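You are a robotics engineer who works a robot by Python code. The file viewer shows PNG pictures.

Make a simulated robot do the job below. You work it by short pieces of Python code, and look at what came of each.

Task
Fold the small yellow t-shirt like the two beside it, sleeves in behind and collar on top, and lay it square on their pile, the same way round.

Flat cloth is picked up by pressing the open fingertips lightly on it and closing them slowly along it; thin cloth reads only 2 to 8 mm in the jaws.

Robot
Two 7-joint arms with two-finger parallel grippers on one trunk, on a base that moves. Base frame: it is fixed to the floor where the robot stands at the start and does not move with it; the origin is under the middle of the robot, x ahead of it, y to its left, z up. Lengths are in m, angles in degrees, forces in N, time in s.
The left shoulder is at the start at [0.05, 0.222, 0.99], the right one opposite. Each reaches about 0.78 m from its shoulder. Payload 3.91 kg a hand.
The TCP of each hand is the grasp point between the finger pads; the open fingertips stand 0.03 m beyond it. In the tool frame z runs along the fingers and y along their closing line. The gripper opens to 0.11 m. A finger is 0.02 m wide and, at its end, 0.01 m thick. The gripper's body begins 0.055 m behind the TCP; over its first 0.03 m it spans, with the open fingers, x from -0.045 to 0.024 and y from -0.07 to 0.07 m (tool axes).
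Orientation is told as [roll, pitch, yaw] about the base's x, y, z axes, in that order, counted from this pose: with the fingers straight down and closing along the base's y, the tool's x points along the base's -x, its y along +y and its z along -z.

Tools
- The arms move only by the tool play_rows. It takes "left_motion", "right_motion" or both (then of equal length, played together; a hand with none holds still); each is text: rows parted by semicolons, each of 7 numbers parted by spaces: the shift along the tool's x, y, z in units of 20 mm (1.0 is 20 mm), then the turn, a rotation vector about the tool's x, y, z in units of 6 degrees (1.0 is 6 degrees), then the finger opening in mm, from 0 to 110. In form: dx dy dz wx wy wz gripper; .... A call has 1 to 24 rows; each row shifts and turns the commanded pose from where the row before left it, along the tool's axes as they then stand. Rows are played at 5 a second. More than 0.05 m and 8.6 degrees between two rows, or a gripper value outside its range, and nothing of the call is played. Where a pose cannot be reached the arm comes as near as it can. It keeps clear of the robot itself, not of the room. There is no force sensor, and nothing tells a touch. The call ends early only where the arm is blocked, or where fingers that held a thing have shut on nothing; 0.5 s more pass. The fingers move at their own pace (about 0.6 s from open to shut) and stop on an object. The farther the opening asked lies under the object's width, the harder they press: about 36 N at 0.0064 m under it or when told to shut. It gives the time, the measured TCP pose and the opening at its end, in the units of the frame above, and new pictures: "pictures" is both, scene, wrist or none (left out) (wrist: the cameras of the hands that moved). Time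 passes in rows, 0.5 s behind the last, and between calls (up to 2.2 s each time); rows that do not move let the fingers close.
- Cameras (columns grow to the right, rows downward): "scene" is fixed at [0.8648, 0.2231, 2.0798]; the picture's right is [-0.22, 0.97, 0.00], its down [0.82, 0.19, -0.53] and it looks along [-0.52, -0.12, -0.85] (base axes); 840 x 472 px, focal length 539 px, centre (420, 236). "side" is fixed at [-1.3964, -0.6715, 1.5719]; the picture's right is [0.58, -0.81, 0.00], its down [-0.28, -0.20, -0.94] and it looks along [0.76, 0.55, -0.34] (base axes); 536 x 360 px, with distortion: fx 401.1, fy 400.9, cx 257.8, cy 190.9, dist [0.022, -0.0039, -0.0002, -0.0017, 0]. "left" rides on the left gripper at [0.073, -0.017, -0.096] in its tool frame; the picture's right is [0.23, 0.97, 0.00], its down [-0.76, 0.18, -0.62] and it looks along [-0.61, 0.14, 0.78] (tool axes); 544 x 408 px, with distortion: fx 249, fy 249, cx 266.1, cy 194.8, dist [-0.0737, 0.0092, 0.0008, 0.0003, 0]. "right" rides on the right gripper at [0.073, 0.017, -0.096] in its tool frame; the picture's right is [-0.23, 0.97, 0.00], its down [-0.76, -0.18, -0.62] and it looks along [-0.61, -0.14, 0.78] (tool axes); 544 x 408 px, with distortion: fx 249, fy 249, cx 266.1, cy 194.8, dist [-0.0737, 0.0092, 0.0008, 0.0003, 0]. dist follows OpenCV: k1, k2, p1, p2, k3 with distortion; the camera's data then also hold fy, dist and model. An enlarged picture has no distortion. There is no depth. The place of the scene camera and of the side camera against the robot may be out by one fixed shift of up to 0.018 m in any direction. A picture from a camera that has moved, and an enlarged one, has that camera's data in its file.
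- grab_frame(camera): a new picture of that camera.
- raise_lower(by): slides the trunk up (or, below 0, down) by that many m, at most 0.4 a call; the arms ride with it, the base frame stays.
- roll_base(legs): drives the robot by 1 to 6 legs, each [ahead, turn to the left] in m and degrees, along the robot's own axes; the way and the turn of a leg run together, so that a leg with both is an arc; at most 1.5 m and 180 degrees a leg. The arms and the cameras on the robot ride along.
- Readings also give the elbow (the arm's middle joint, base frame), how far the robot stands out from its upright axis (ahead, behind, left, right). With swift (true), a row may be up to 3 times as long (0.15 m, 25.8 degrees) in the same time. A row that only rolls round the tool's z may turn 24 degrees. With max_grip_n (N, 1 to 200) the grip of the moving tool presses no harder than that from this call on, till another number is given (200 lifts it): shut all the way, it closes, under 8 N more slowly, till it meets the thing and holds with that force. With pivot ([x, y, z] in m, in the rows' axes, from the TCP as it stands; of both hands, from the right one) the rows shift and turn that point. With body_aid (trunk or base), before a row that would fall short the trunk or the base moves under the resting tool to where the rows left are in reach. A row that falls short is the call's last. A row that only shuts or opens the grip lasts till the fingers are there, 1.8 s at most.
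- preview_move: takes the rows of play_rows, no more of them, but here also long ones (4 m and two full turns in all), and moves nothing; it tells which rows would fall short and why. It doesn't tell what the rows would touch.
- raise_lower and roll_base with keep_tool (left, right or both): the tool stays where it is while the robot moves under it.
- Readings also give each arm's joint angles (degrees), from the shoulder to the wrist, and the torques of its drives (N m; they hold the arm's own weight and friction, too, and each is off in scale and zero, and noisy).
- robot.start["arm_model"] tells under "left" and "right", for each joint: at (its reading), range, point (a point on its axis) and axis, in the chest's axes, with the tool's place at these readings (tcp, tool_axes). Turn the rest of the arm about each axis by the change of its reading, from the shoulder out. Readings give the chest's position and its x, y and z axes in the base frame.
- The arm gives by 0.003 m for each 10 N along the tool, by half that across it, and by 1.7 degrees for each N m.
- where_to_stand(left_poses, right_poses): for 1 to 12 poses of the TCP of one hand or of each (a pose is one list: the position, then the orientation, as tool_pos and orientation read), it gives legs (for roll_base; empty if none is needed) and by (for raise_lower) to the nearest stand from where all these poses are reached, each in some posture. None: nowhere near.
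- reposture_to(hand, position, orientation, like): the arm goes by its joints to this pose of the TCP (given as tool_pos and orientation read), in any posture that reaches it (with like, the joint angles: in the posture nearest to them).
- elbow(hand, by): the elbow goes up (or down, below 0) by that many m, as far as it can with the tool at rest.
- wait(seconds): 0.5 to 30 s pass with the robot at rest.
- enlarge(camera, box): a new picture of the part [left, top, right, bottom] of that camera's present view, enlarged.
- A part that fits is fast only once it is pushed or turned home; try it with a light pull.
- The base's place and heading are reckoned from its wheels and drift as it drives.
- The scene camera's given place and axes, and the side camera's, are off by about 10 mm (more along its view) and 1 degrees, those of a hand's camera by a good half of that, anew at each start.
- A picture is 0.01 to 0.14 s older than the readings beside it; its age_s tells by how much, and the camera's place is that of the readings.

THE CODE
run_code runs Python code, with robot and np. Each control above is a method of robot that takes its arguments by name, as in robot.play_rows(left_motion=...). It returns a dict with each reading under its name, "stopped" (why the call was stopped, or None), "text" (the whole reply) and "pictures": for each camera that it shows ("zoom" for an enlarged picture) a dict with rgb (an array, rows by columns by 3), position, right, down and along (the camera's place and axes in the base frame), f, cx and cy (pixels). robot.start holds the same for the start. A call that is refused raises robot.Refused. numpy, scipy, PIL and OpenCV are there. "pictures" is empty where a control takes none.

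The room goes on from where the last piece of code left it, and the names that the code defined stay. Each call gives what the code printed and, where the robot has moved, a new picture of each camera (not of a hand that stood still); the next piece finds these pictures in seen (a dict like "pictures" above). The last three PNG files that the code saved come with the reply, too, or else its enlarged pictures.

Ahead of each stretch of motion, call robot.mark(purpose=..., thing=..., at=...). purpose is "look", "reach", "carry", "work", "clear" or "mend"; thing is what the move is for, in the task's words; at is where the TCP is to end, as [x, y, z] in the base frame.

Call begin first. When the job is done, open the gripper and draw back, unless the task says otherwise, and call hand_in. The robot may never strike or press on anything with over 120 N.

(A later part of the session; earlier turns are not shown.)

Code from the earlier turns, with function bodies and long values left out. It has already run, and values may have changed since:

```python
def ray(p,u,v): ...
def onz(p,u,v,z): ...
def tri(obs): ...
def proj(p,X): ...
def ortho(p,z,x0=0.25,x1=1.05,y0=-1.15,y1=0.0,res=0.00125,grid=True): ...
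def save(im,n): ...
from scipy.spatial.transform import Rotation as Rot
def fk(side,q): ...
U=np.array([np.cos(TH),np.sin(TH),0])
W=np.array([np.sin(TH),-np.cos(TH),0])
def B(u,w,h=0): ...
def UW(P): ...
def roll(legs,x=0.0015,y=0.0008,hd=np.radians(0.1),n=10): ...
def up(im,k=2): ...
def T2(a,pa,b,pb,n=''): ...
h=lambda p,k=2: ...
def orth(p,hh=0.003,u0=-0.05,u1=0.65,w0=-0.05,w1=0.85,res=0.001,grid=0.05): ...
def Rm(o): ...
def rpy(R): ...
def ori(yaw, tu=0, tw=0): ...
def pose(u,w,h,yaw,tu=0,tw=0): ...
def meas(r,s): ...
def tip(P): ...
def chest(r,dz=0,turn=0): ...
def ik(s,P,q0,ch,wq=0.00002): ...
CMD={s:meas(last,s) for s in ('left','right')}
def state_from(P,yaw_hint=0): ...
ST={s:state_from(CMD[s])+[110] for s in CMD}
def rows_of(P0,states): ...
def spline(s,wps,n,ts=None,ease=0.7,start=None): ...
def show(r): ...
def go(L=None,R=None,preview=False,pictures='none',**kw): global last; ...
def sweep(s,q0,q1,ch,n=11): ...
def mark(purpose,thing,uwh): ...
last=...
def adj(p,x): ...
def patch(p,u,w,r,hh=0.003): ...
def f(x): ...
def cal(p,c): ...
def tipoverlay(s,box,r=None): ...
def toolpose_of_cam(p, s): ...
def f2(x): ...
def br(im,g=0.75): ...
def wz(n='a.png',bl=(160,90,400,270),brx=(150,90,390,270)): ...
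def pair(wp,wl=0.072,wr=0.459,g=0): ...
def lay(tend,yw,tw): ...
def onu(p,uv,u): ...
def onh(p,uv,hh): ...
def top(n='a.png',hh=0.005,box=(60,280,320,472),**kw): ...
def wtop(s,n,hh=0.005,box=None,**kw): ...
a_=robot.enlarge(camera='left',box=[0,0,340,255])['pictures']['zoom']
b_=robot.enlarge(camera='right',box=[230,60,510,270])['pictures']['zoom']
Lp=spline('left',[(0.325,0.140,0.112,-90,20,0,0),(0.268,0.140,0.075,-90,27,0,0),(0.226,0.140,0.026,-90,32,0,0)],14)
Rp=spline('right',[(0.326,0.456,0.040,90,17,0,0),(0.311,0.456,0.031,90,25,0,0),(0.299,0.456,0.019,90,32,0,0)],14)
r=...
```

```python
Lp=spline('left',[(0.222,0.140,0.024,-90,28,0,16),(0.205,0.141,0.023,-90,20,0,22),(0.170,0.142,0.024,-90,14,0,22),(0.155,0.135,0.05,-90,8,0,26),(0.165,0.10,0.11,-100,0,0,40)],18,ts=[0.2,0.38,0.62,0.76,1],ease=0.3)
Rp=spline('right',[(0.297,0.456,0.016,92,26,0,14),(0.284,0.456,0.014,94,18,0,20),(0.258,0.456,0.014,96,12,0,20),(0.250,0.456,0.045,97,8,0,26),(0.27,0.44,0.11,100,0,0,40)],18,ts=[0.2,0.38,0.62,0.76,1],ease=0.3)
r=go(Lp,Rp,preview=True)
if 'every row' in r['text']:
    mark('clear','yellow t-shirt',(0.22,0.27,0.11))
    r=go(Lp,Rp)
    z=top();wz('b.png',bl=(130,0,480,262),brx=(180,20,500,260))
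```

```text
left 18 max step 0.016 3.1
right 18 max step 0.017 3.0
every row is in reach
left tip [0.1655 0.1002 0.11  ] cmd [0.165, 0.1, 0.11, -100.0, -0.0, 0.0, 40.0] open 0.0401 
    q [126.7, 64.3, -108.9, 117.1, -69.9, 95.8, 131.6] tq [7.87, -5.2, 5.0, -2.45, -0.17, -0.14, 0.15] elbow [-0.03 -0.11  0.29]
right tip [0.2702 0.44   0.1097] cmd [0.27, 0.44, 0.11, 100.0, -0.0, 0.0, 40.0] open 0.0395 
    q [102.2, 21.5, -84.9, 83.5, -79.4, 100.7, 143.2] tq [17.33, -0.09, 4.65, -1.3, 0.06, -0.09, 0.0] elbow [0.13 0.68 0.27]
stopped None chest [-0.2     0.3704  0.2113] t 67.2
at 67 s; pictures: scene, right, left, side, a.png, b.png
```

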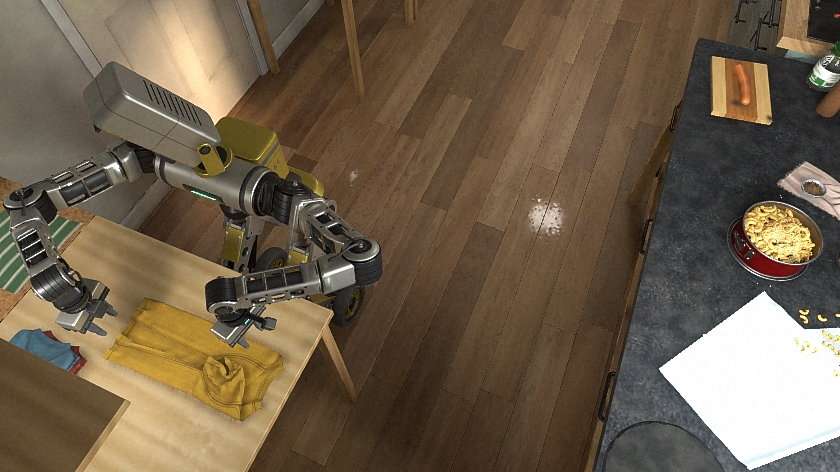

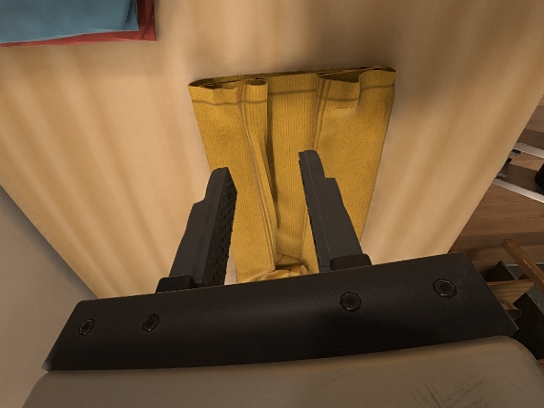

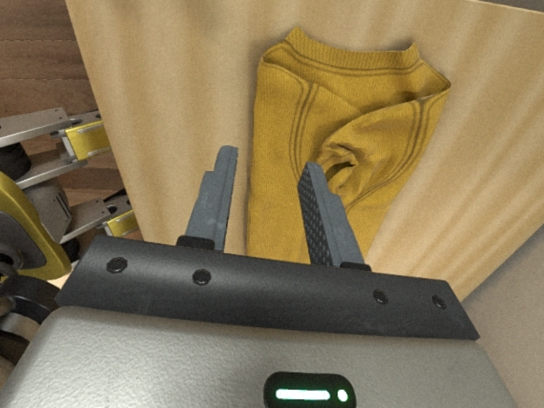

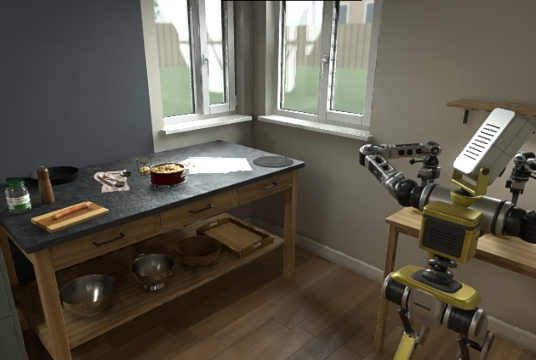

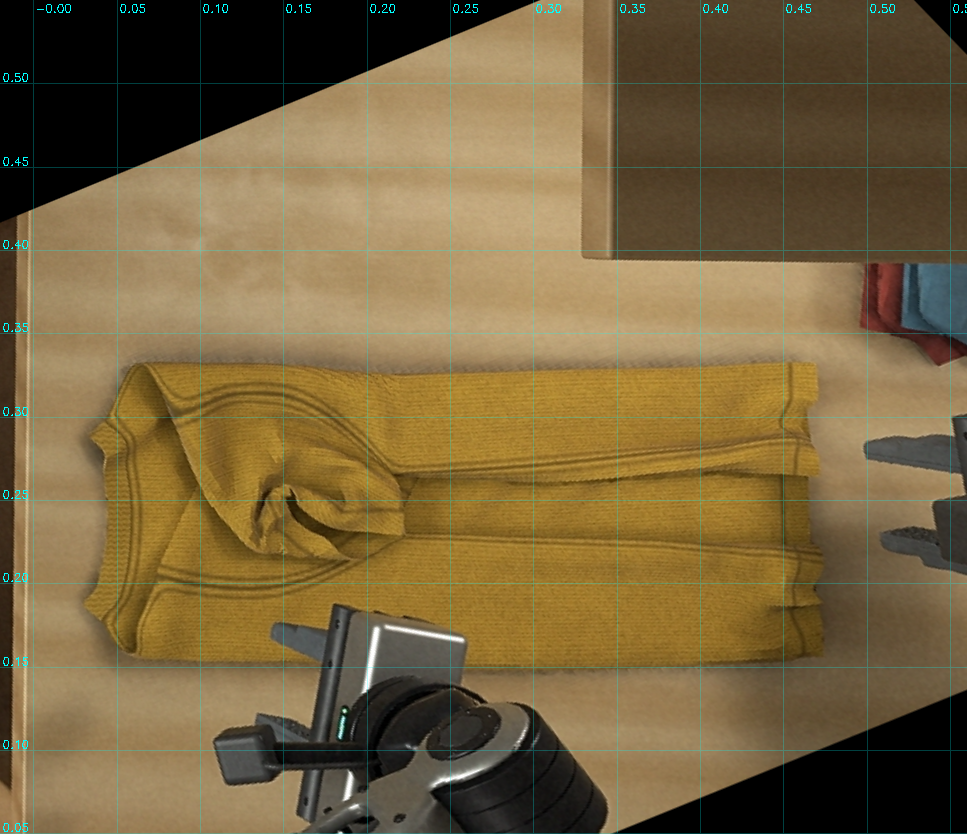

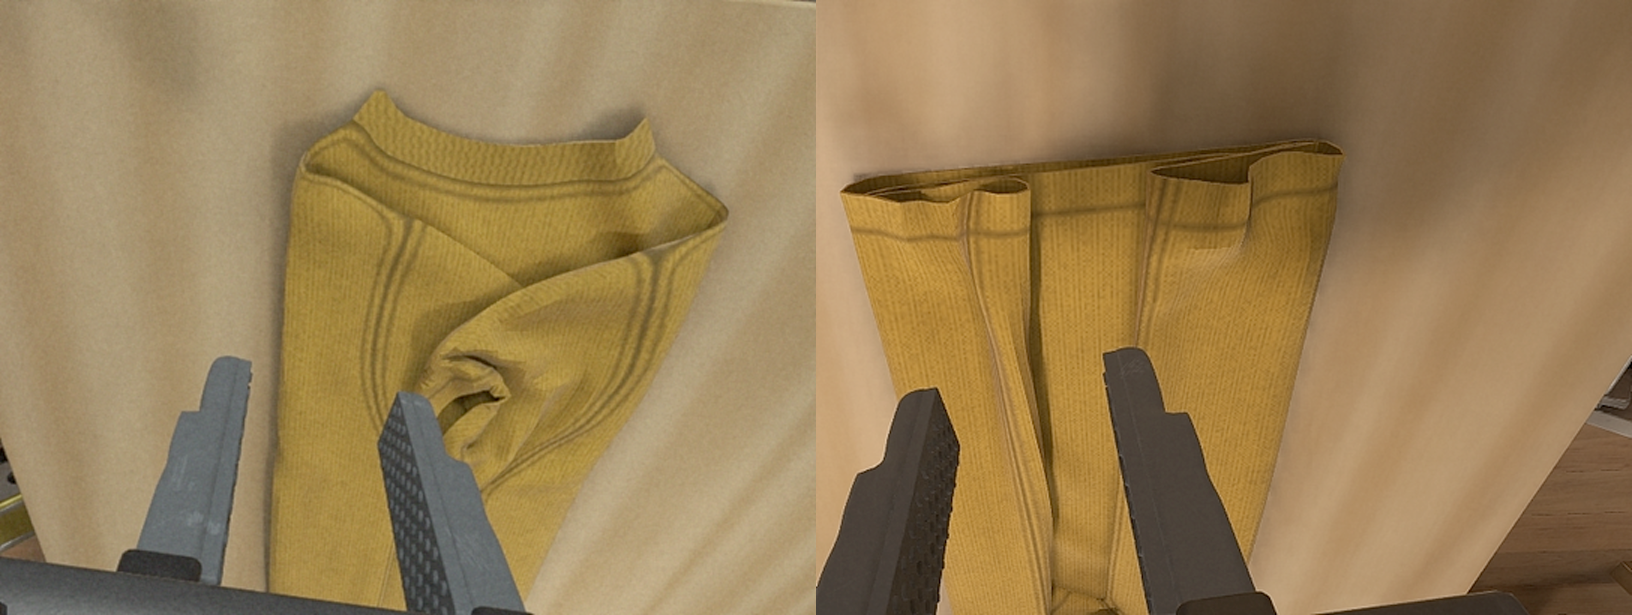

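```python
show(last)
cs=cal(robot.enlarge(camera='scene',box=[180,340,290,425])['pictures']['zoom'],'scene');save(br(cs['rgb']),'a.png')
cl=cal(robot.enlarge(camera='left',box=[285,100,415,215])['pictures']['zoom'],'left');save(br(up(cl['rgb'])),'b.png')
cr=cal(robot.enlarge(camera='right',box=[220,225,330,295])['pictures']['zoom'],'right');save(br(up(cr['rgb'])),'c.png')
```

```text
left tip [0.1655 0.1002 0.11  ] cmd [0.165, 0.1, 0.11, -100.0, -0.0, 0.0, 40.0] open 0.0401 
    q [126.7, 64.3, -108.9, 117.1, -69.9, 95.8, 131.6] tq [7.87, -5.2, 5.0, -2.45, -0.17, -0.14, 0.15] elbow [-0.03 -0.11  0.29]
right tip [0.2702 0.44   0.1097] cmd [0.27, 0.44, 0.11, 100.0, -0.0, 0.0, 40.0] open 0.0395 
    q [102.2, 21.5, -84.9, 83.5, -79.4, 100.7, 143.2] tq [17.33, -0.09, 4.65, -1.3, 0.06, -0.09, 0.0] elbow [0.13 0.68 0.27]
stopped None chest [-0.2     0.3704  0.2113] t 67.2
at 67 s; pictures: a.png, b.png, c.png
```

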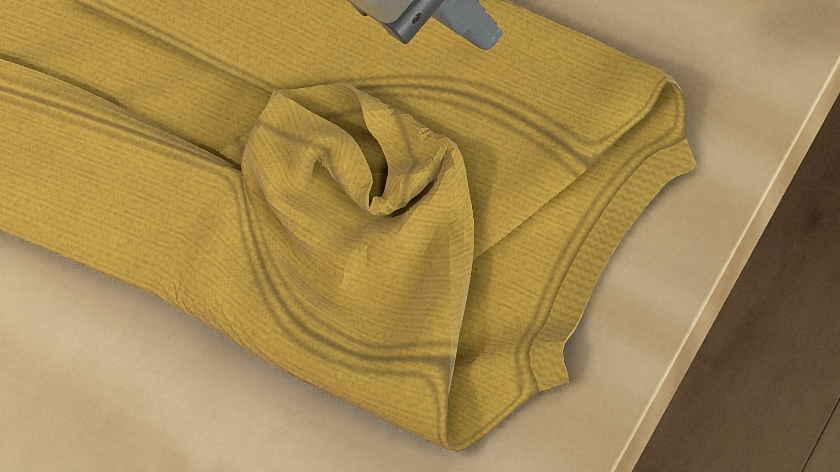

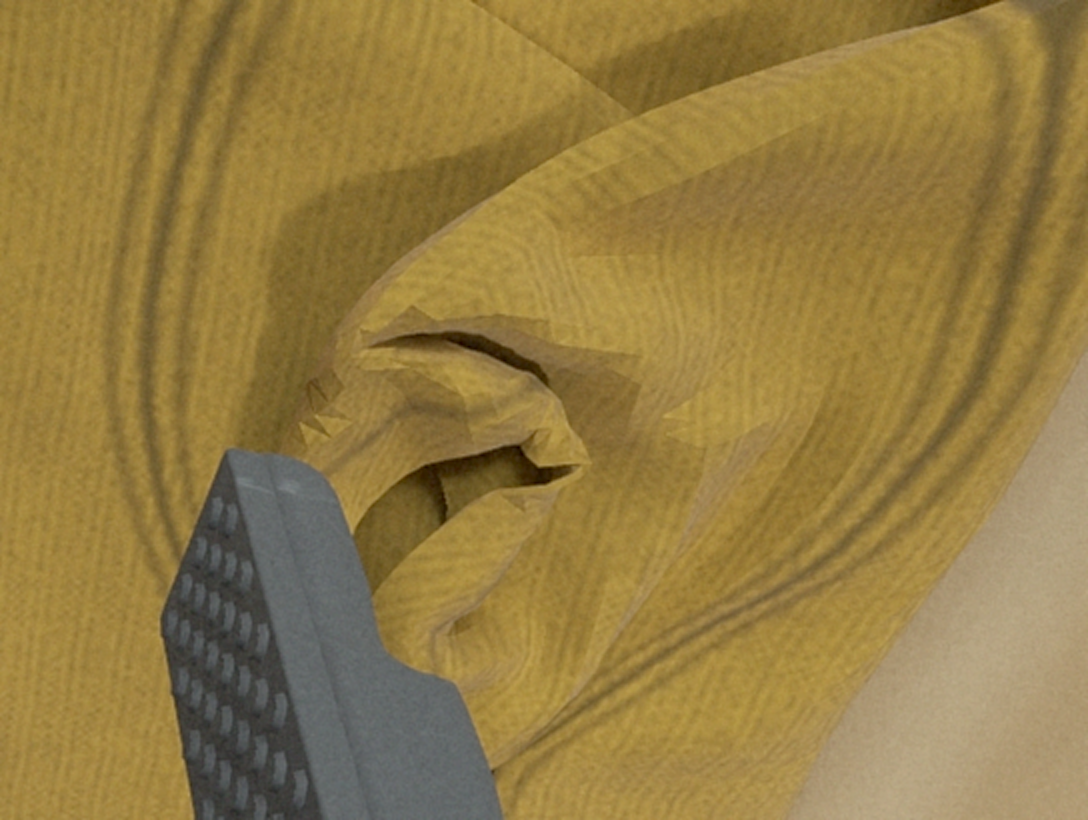

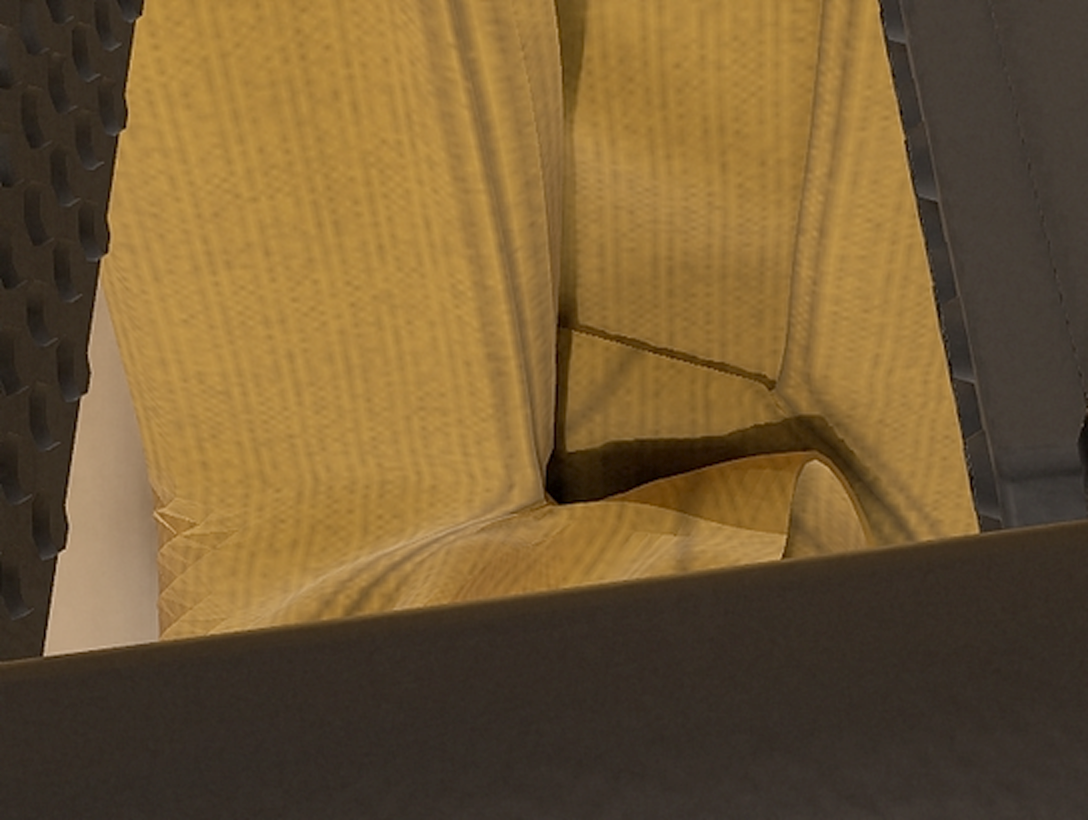

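```python
T2(cs,(376,213),cl,h((588,465)),'tip far')
T2(cs,(372,200),cl,h((538,470)),'tip inner')
T2(cs,(449,150),cl,h((358,347)),'fold root')
T2(cs,(315,168),cl,h((447,632)),'dent')
T2(cs,(449,372),cl,h((1062,40)),'shoulder seam')
T2(cs,(474,259),cl,h((632,113)),'crossing')
T2(cs,(276,90),cr,h((632,503)),'cuff lower corner')
T2(cs,(242,168),cr,h((548,502)),'armpit')
T2(cs,(352,86),cr,h((815,455)),'cuff near')
zs2=cal(robot.enlarge(camera='scene',box=[170,330,300,430])['pictures']['zoom'],'scene')
save(np.hstack([br(orth(zs2,0.022,0.13,0.35,0.0,0.26,0.0004,0.02)),br(orth(cal(robot.enlarge(camera='left',box=[240,15,460,240])['pictures']['zoom'],'left'),0.022,0.13,0.35,0.0,0.26,0.0004,0.02))]),'a.png')
```

```text
tip far [0.261 0.141 0.026] [0.0024, 0.0024]
tip inner [0.257 0.147 0.021] [0.0011, 0.0011]
fold root [0.225 0.128 0.021] [0.0011, 0.0011]
dent [0.253 0.181 0.015] [0.0016, 0.0016]
shoulder seam [0.307 0.08  0.018] [0.0033, 0.0033]
crossing [0.26  0.098 0.006] [0.001, 0.001]
cuff lower corner [0.243 0.212 0.022] [0.0118, 0.0118]
armpit [0.267 0.209 0.017] [0.0007, 0.0007]
cuff near [0.219 0.193 0.   ] [0.0057, 0.0057]
at 67 s; pictures: a.png
```

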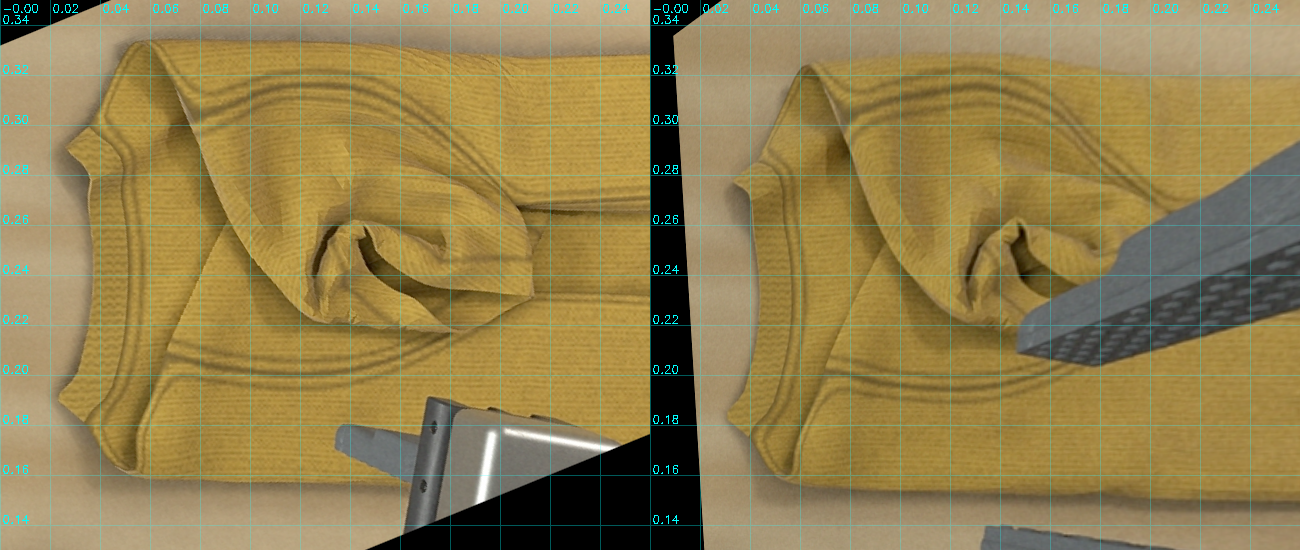

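```python
Lp=spline('left',[(0.225,0.13,0.085,-150,-3,0,32),(0.252,0.146,0.05,-180,-8,0,30),(0.252,0.146,0.016,-180,-8,0,30)],18,ts=[0.4,0.78,1],ease=0.4)
r=go(Lp,preview=True)
nxt=Lp[::3]+[Lp[-1],[0.24,0.146,0.045,-180,5,0,0],[0.20,0.143,0.045,-180,18,0,0],[0.178,0.14,0.02,-180,25,0,0],[0.165,0.13,0.08,-180,10,0,30]]
r2=go(nxt,preview=True)
if 'every row' in r['text']:
    mark('mend','sleeve of the yellow t-shirt',(0.252,0.146,0.016))
    r=go(Lp)
    a_=robot.enlarge(camera='left',box=[160,90,400,270])['pictures']['zoom'];save(br(up(a_['rgb'])),'a.png')
```

```text
left 18 max step 0.011 7.3
every row is in reach
left 11 max step 0.063 21.3
every row is in reach
left tip [0.2524 0.1454 0.0157] cmd [0.252, 0.146, 0.016, -180.0, -8.0, 0.0, 30.0] open 0.0291 
    q [105.3, 44.6, -107.3, 92.8, -73.8, 88.7, 45.8] tq [11.72, -1.47, 5.73, -1.23, 0.06, 0.01, 0.14] elbow [ 0.07 -0.05  0.26]
right tip [0.2699 0.44   0.1093] cmd [0.27, 0.44, 0.11, 100.0, -0.0, 0.0, 40.0] open 0.0395 
    q [102.2, 21.6, -84.9, 83.6, -79.5, 100.7, 143.3] tq [17.06, 0.41, 4.99, -1.22, 0.02, 0.01, 0.02] elbow [0.13 0.68 0.27]
stopped None chest [-0.2     0.3703  0.2106] t 71.3
at 71 s; pictures: scene, left, side, a.png
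```

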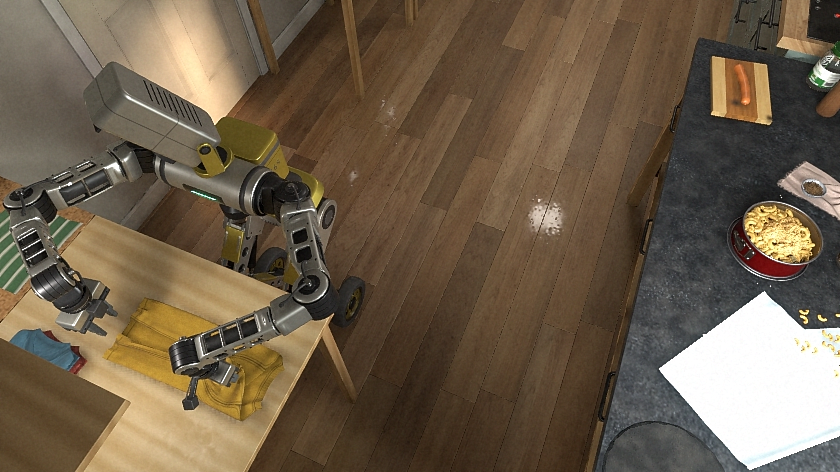

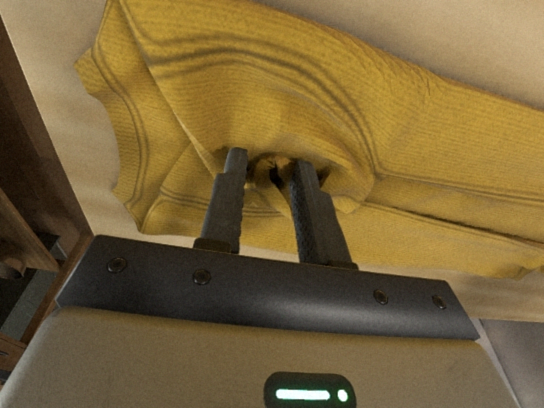

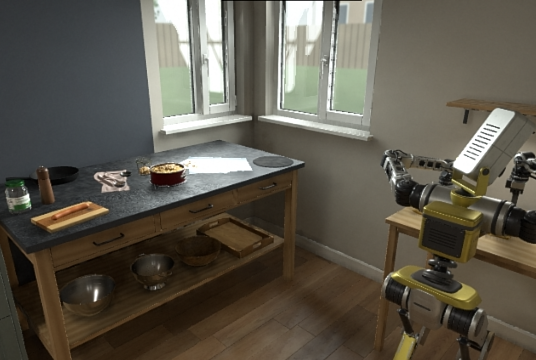

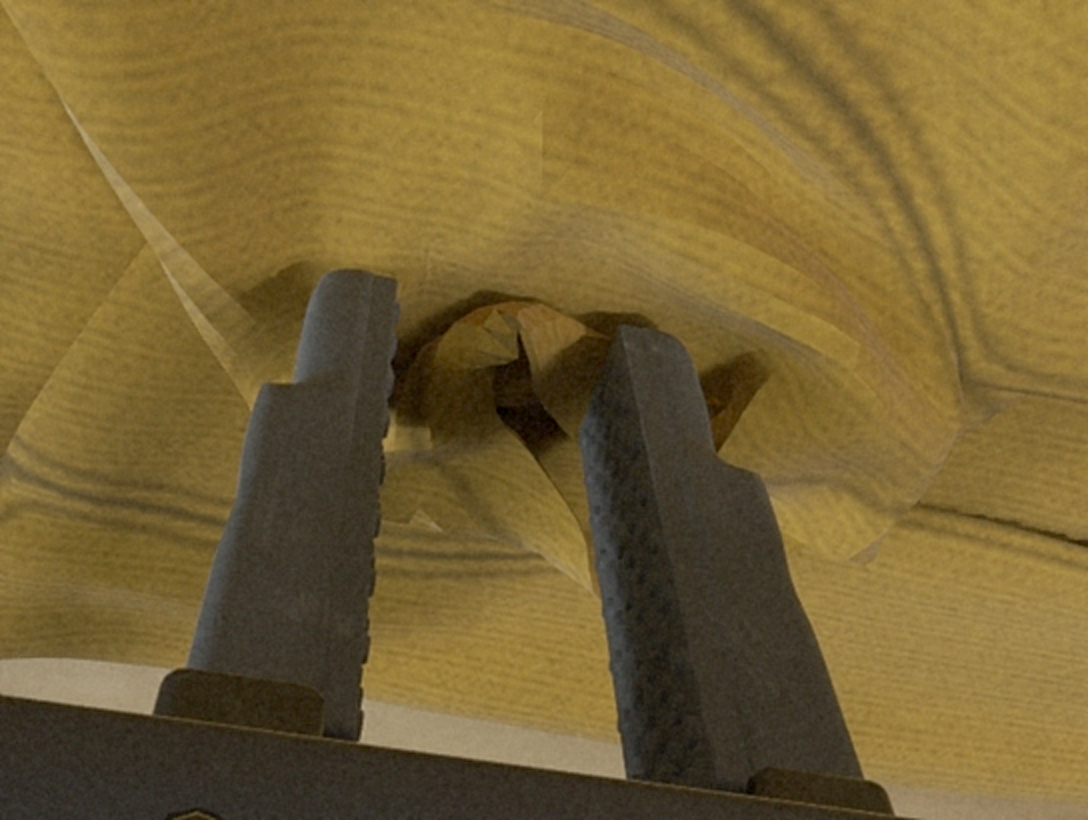

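```python
mark('mend','sleeve of the yellow t-shirt',(0.215,0.144,0.048))
L1=[[0.252,0.146,0.016,-180,-8,0,g] for g in (22,14,7,0,0)]
Lp=L1+spline('left',[(0.243,0.146,0.038,-180,0,0,0),(0.215,0.144,0.048,-180,14,0,0)],8,start=L1[-1])
r=go(Lp)
a_=robot.enlarge(camera='left',box=[130,50,430,275])['pictures']['zoom'];save(br(up(a_['rgb'])),'a.png')
save(br(robot.enlarge(camera='scene',box=[170,330,300,430])['pictures']['zoom']['rgb']),'b.png')
```

```text
left tip [0.2156 0.1438 0.0477] cmd [0.215, 0.144, 0.048, -180.0, 14.0, 0.0, 0.0] open 0.0029 
    q [112.6, 59.9, -105.5, 122.7, -90.7, 80.7, 62.5] tq [9.31, -2.55, 5.25, -1.45, -0.3, -0.19, 0.11] elbow [ 0.01 -0.1   0.27]
right tip [0.2699 0.4399 0.1094] cmd [0.27, 0.44, 0.11, 100.0, -0.0, 0.0, 40.0] open 0.0395 
    q [102.2, 21.6, -84.9, 83.6, -79.4, 100.7, 143.3] tq [17.22, 0.32, 4.81, -1.04, -0.01, 0.0, 0.05] elbow [0.13 0.68 0.27]
stopped None chest [-0.2     0.3703  0.2106] t 75.1
at 75 s; pictures: scene, left, side, a.png, b.png
```

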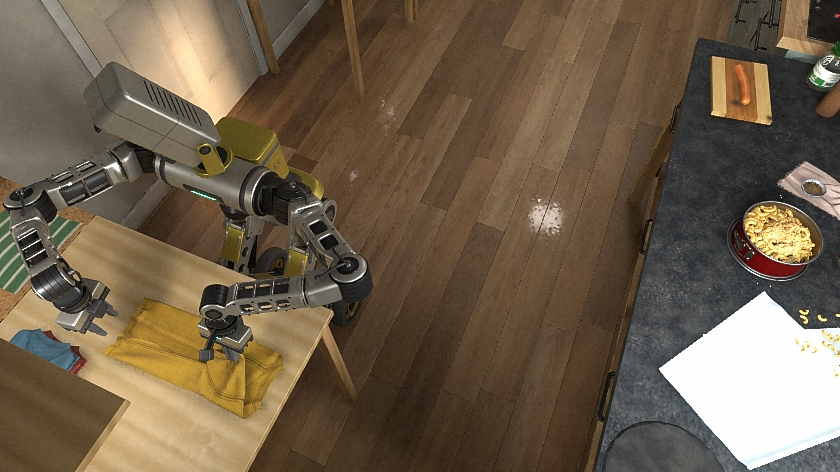

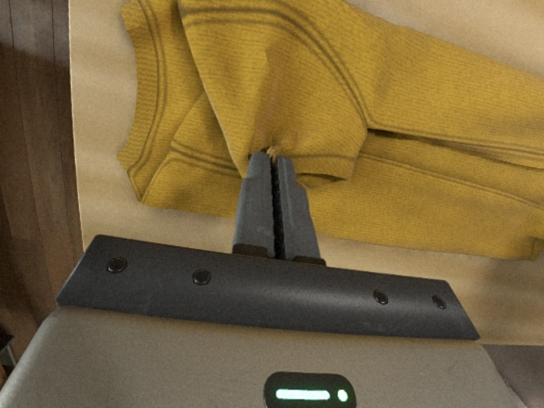

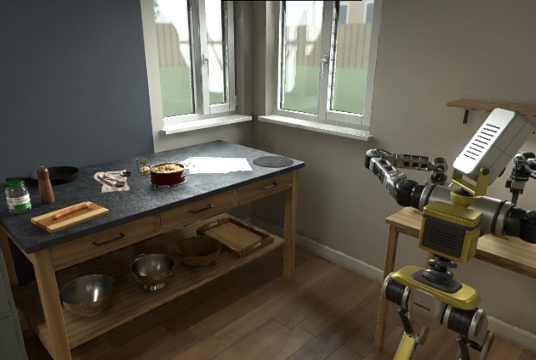

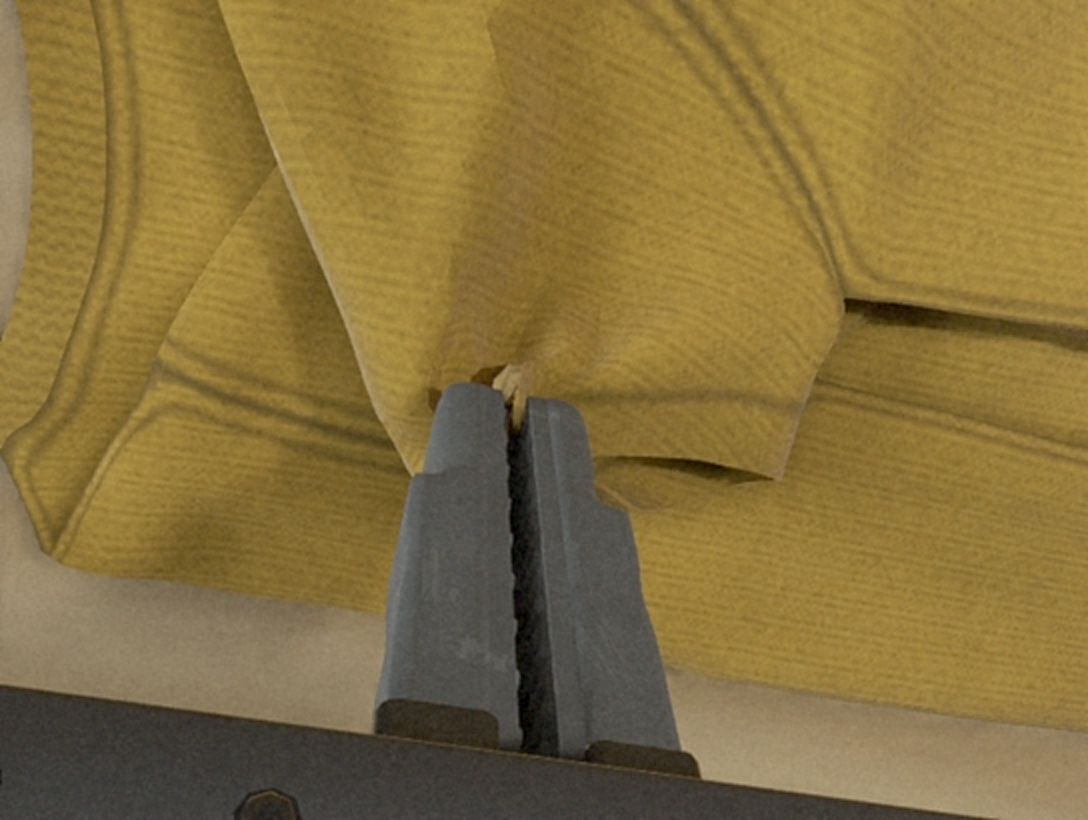

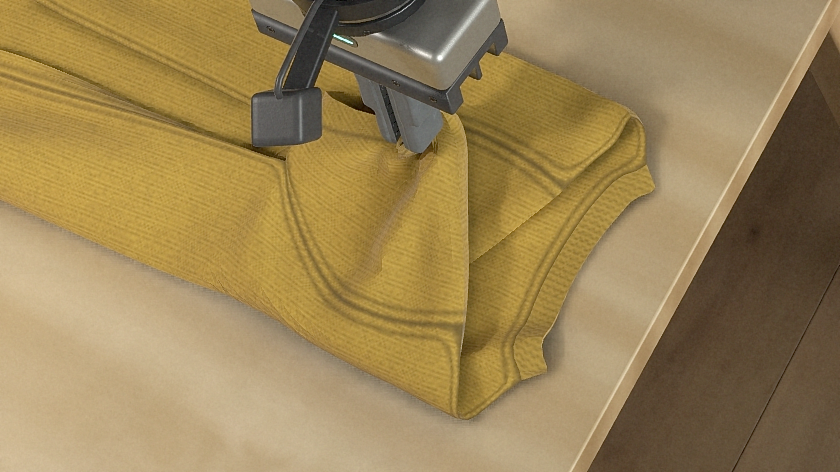

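```python
zs3=cal(robot.enlarge(camera='scene',box=[170,330,300,430])['pictures']['zoom'],'scene')
save(np.hstack([br(orth(zs2,0.012,0.13,0.35,0.0,0.26,0.0004,0.02)),br(orth(zs3,0.012,0.13,0.35,0.0,0.26,0.0004,0.02))]),'a.png')
save(br(up(robot.enlarge(camera='left',box=[225,120,325,195])['pictures']['zoom']['rgb'])),'b.png')
save(br(robot.enlarge(camera='scene',box=[205,335,265,375])['pictures']['zoom']['rgb']),'c.png')
```

```text
at 75 s; pictures: a.png, b.png, c.png
```

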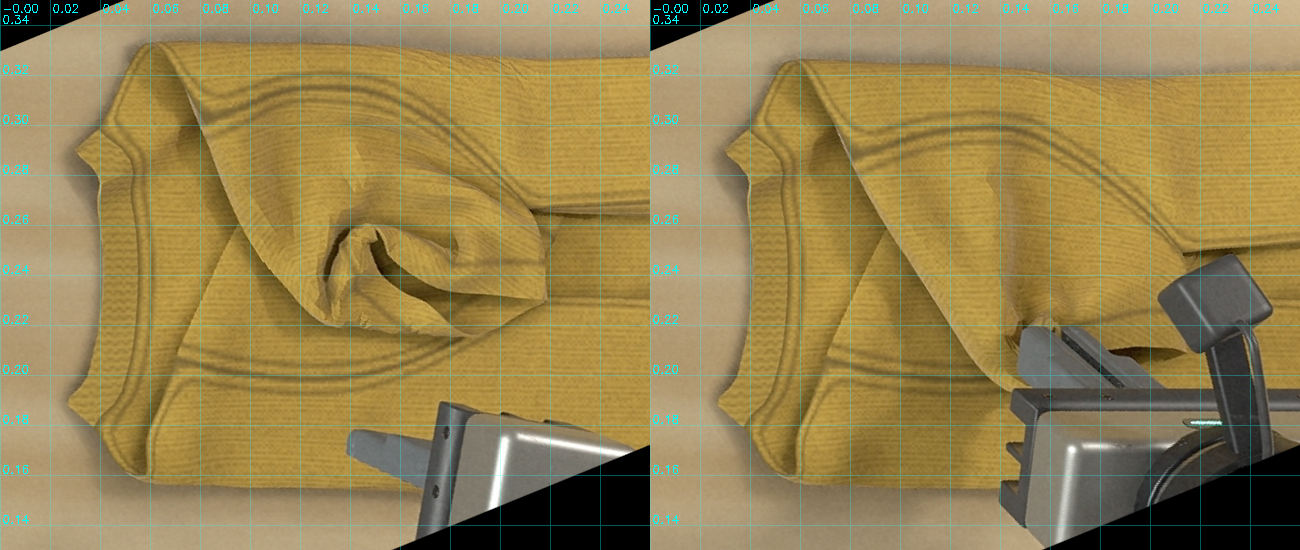

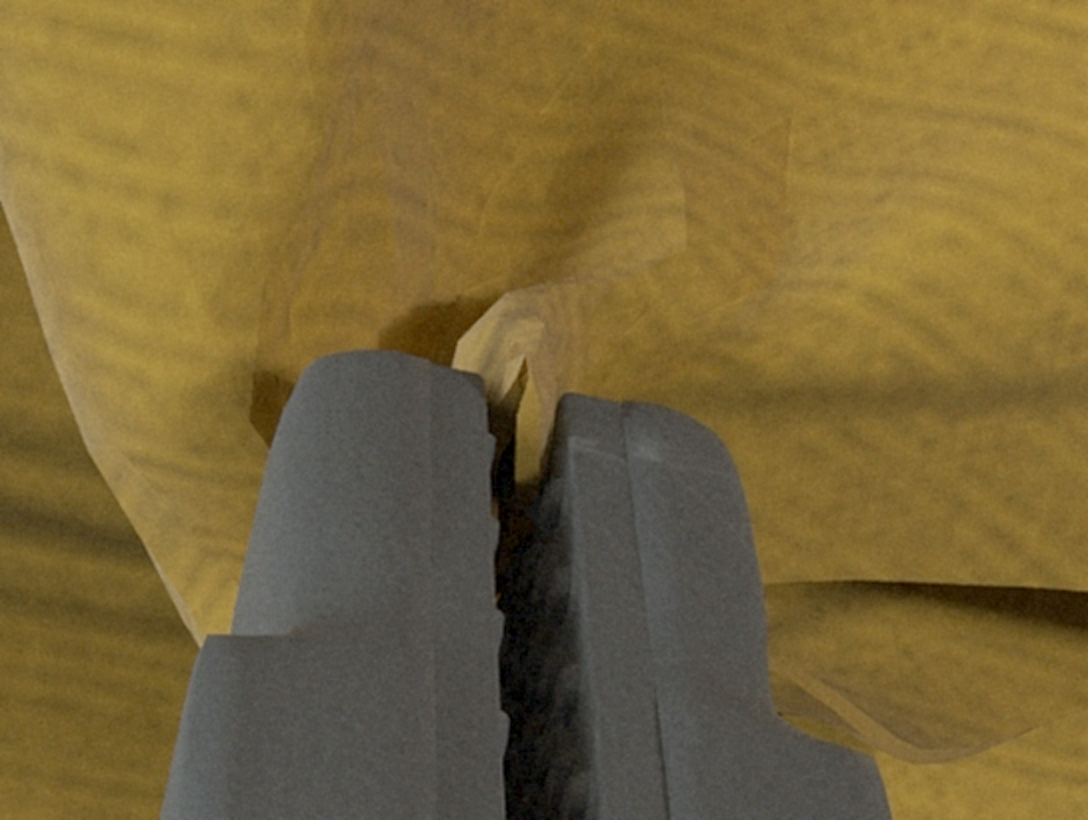

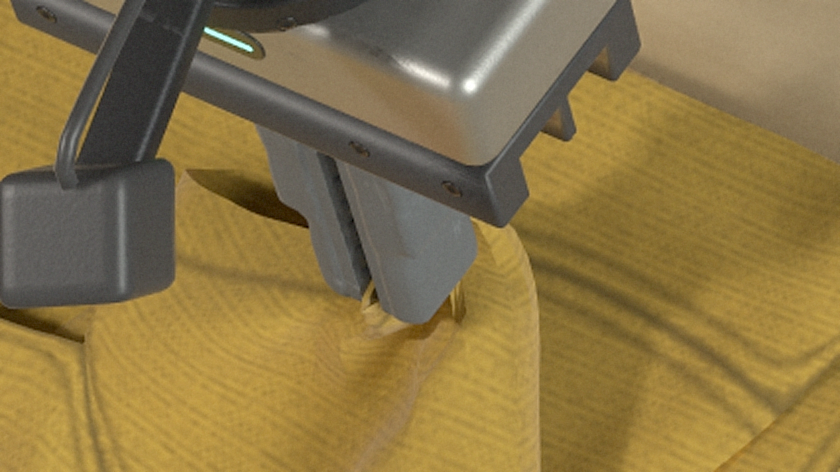

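```python
def rows_P(P0,Ps,gs):
    out=[];p,R=P0
    for (p1,R1),g in zip(Ps,gs):
        d=R.T@(p1-p)/0.02;w=np.degrees(Rot.from_matrix(R.T@R1).as_rotvec())/6
        out.append(' '.join('%.4f'%v for v in [*d,*w])+' %.1f'%g);p,R=p1,R1
    return '; '.join(out)
def virt(P,turn=0,du=0,dw=0):
    c=np.array(last['chest position']);c[2]=0;c2=c+du*U+dw*W
    Rz=Rot.from_euler('z',-turn,degrees=True).as_matrix()
    return (c+Rz@(P[0]-c2),Rz@P[1])
def vprev(seq):
    # seq: (left state, right state, (turn,du,dw))
    a={}
    for i,s in enumerate(('left','right')):
        a[s+'_motion']=rows_P(CMD[s],[virt(pose(*x[i][:6]),*x[2]) for x in seq],[x[i][6] for x in seq])
    r=robot.preview_move(**a);return r['text']
for turn,twe,tul in [(40,15,18),(50,22,18),(55,25,16),(45,20,14)]:
    seq=[((0.19,0.2,0.09,-180,tul,0,35),(0.30,0.45,0.09,150,0,0,35),(0,)),
     ((0.169,0.46,0.07,-180,tul,-12,35),(0.311,0.46,0.07,180,0,-12,35),(0,)),
     ((0.169,0.46,0.005,-180,tul,-12,35),(0.311,0.46,0.005,180,0,-12,35),(0,)),
     ((0.169,0.39,0.12,-180,tul,-12,0),(0.311,0.39,0.12,180,0,-12,0),(0,)),
     ((0.169,0.28,0.18,-180,tul,-5,0),(0.311,0.28,0.18,180,0,-5,0),(0,)),
     ((0.169,0.28,0.18,-180,tul,-5,0),(0.311,0.28,0.18,180,0,-5,0),(turn/2,)),
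     ((0.169,0.28,0.18,-180,tul,-5,0),(0.311,0.28,0.18,180,0,-5,0),(turn,)),
     ((0.169,0.16,0.11,-180,tul,10,0),(0.311,0.16,0.11,180,0,10,0),(turn,)),
     ((0.169,0.06,0.01,-180,tul,twe,0),(0.311,0.06,0.01,180,0,twe,0),(turn,)),
     ((0.169,0.17,0.16,-180,tul,10,0),(0.311,0.17,0.16,180,0,10,0),(turn,))]
    print(turn,twe,tul,vprev(seq))
```

```text
40 15 18 right hand would fall short: row 9 (row 9: joint 4 at its end (1 is at the shoulder); short by 0.025 m and 1.0 degrees; another posture of the arm reaches the last pose; with body_aid the robot looks for a place from which the rows are in reach)
50 22 18 every row is in reach
55 25 16 left hand would fall short: row 7 (row 7: the arm would meet the robot's body; short by 0.028 m and 4.0 degrees; the last pose is in reach with the trunk moved by 0.1 m; with body_aid the robot looks for a place from which the rows are in reach)
45 20 14 right hand would fall short: row 9 (row 9: the arm is stretched; short by 0.016 m and 1.0 degrees; another posture of the arm reaches the last pose; with body_aid the robot looks for a place from which the rows are in reach)
at 75 s; pictures: scene, side
```

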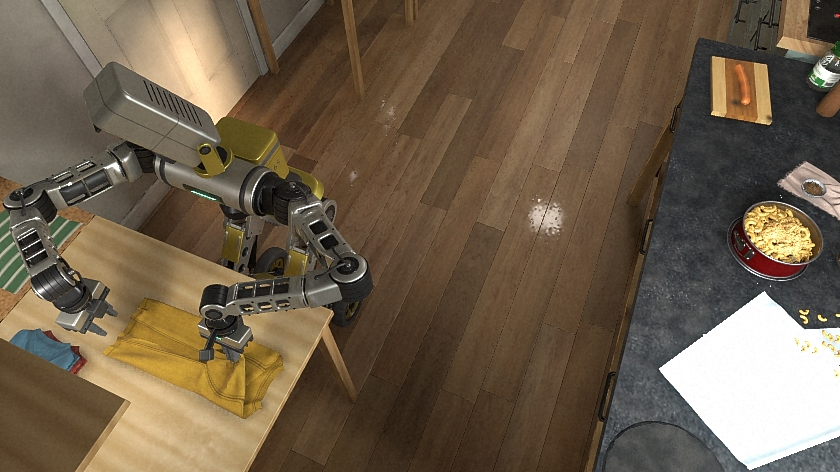

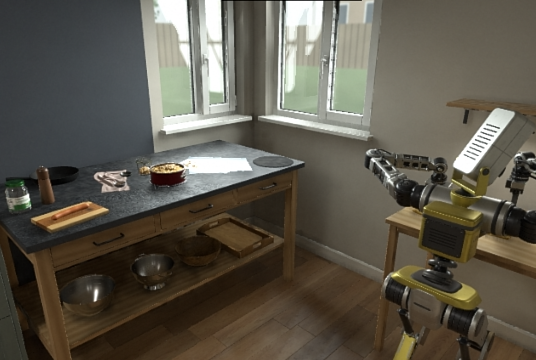

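```python
L1=spline('left',[(0.214,0.144,0.024,-180,18,0,0)],4)+[[0.214,0.144,0.023,-180,18,0,14],[0.212,0.144,0.025,-180,18,0,26]]
R1=[list(ST['right'])]*len(L1)
mark('mend','sleeve of the yellow t-shirt',(0.212,0.144,0.025))
r=go(L1)
Lp=spline('left',[(0.20,0.15,0.07,-180,18,0,30),(0.175,0.32,0.085,-180,18,-6,35),(0.169,0.458,0.055,-180,18,-12,36)],18,ts=[0.28,0.62,1],ease=0.5)
Rp=spline('right',[(0.305,0.455,0.08,160,0,-6,36),(0.311,0.458,0.055,180,0,-12,36)],18,ts=[0.6,1],ease=0.5)
r=go(Lp,Rp,preview=True)
if 'every row' in r['text']:
    mark('reach','hem of the yellow t-shirt',(0.24,0.458,0.055))
    r=go(Lp,Rp)
    z=top();wz('b.png',bl=(100,20,420,260),brx=(110,20,430,260))
```

```text
left tip [0.2124 0.1433 0.0237] cmd [0.212, 0.144, 0.025, -180.0, 18.0, 0.0, 26.0] open 0.0264 
    q [111.6, 61.7, -109.6, 127.7, -99.0, 76.1, 67.0] tq [8.87, -2.57, 5.3, -1.06, -0.31, -0.14, 0.14] elbow [ 0.   -0.1   0.26]
right tip [0.2699 0.44   0.1094] cmd [0.27, 0.44, 0.11, 100.0, -0.0, 0.0, 40.0] open 0.0395 
    q [102.3, 21.5, -84.8, 83.6, -79.4, 100.8, 143.3] tq [17.5, -0.09, 5.01, -1.41, 0.03, 0.05, 0.0] elbow [0.13 0.68 0.27]
stopped None chest [-0.2     0.3703  0.2101] t 76.7
left 18 max step 0.046 1.6
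right 18 max step 0.006 6.7
every row is in reach
left tip [0.1702 0.4581 0.0541] cmd [0.169, 0.458, 0.055, -180.0, 18.0, -12.0, 36.0] open 0.0353 
    q [114.0, -10.5, -100.9, 91.5, -82.5, 89.5, 98.7] tq [10.08, 3.09, 4.62, -2.58, -0.39, 0.09, 0.14] elbow [0.12 0.22 0.32]
right tip [0.3106 0.458  0.0549] cmd [0.311, 0.458, 0.055, 180.0, 0.0, -12.0, 36.0] open 0.0367 
    q [91.0, 28.0, -80.0, 80.4, -83.7, 91.0, 53.0] tq [17.52, 0.63, 5.18, 0.3, 0.06, -0.26, 0.07] elbow [0.12 0.72 0.22]
stopped None chest [-0.2     0.3703  0.21  ] t 80.7
at 81 s; pictures: scene, right, left, side, a.png, b.png
```

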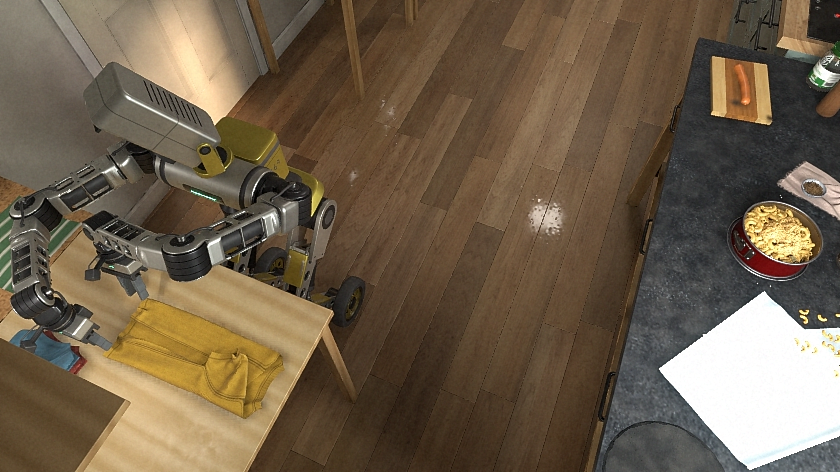

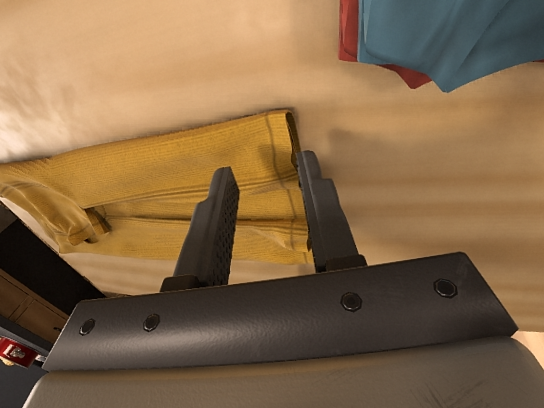

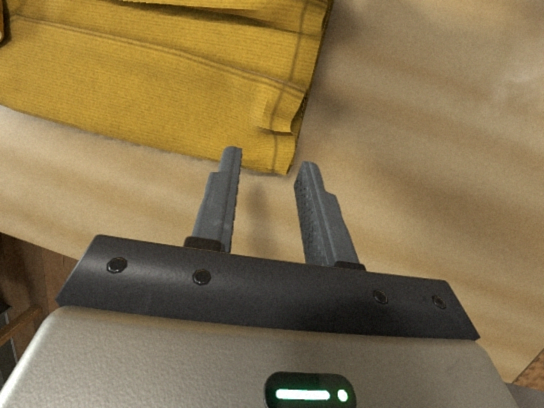

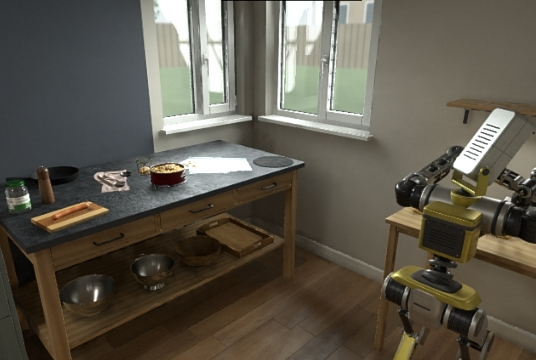

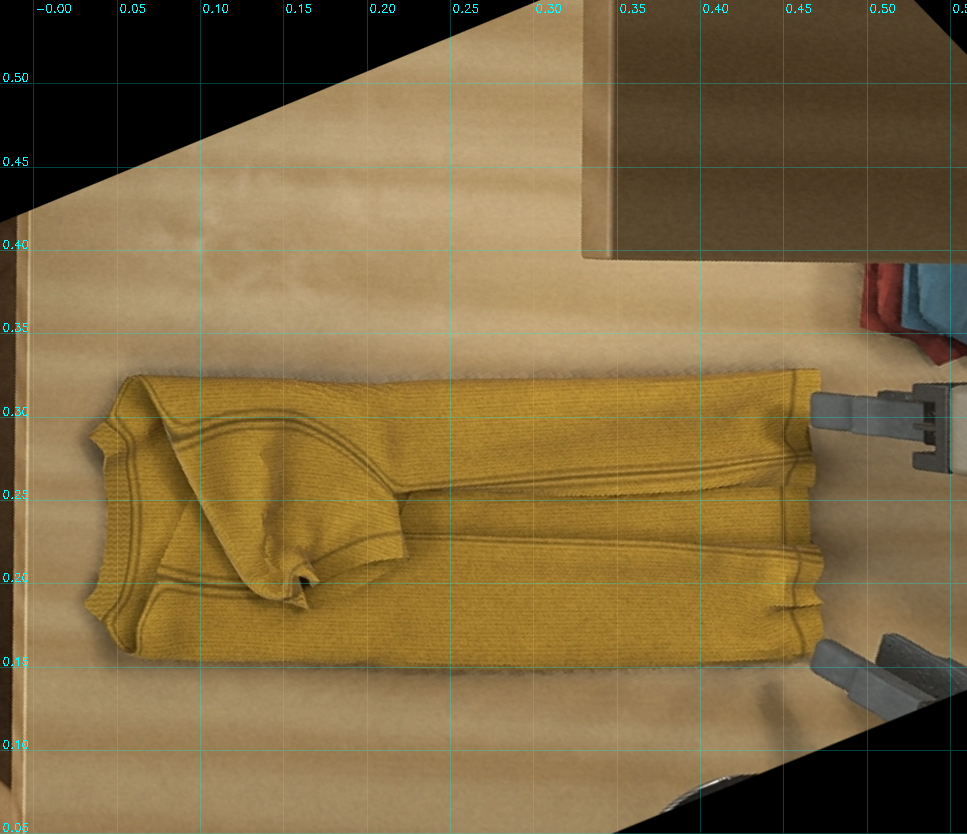

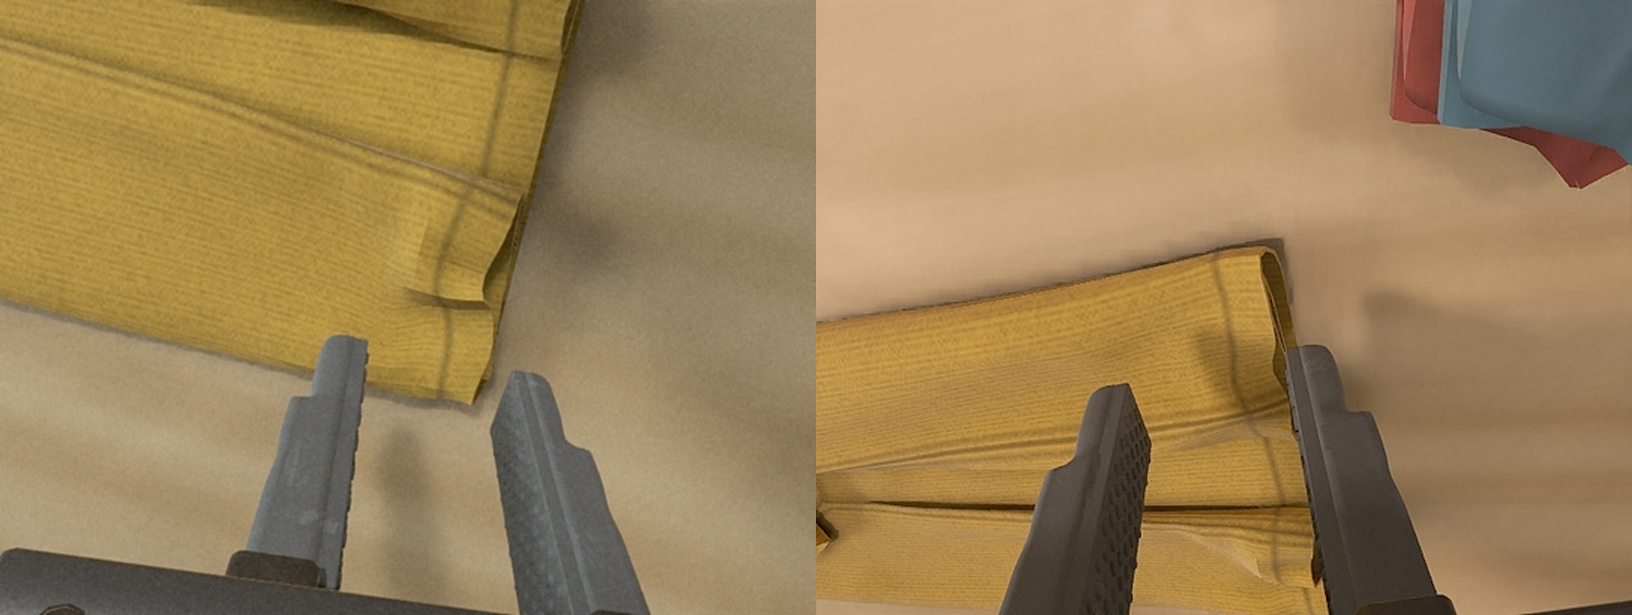

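```python
A=wtop('left',None,hh=0.006,box=(150,0,400,220),u0=0.12,u1=0.36,w0=0.38,w1=0.54,res=0.0003,grid=0.02)
Bb=wtop('right',None,hh=0.006,box=(180,60,400,270),u0=0.12,u1=0.36,w0=0.38,w1=0.54,res=0.0003,grid=0.02)
save(np.hstack([A,Bb]),'a.png')
```

```text
at 81 s; pictures: a.png
```

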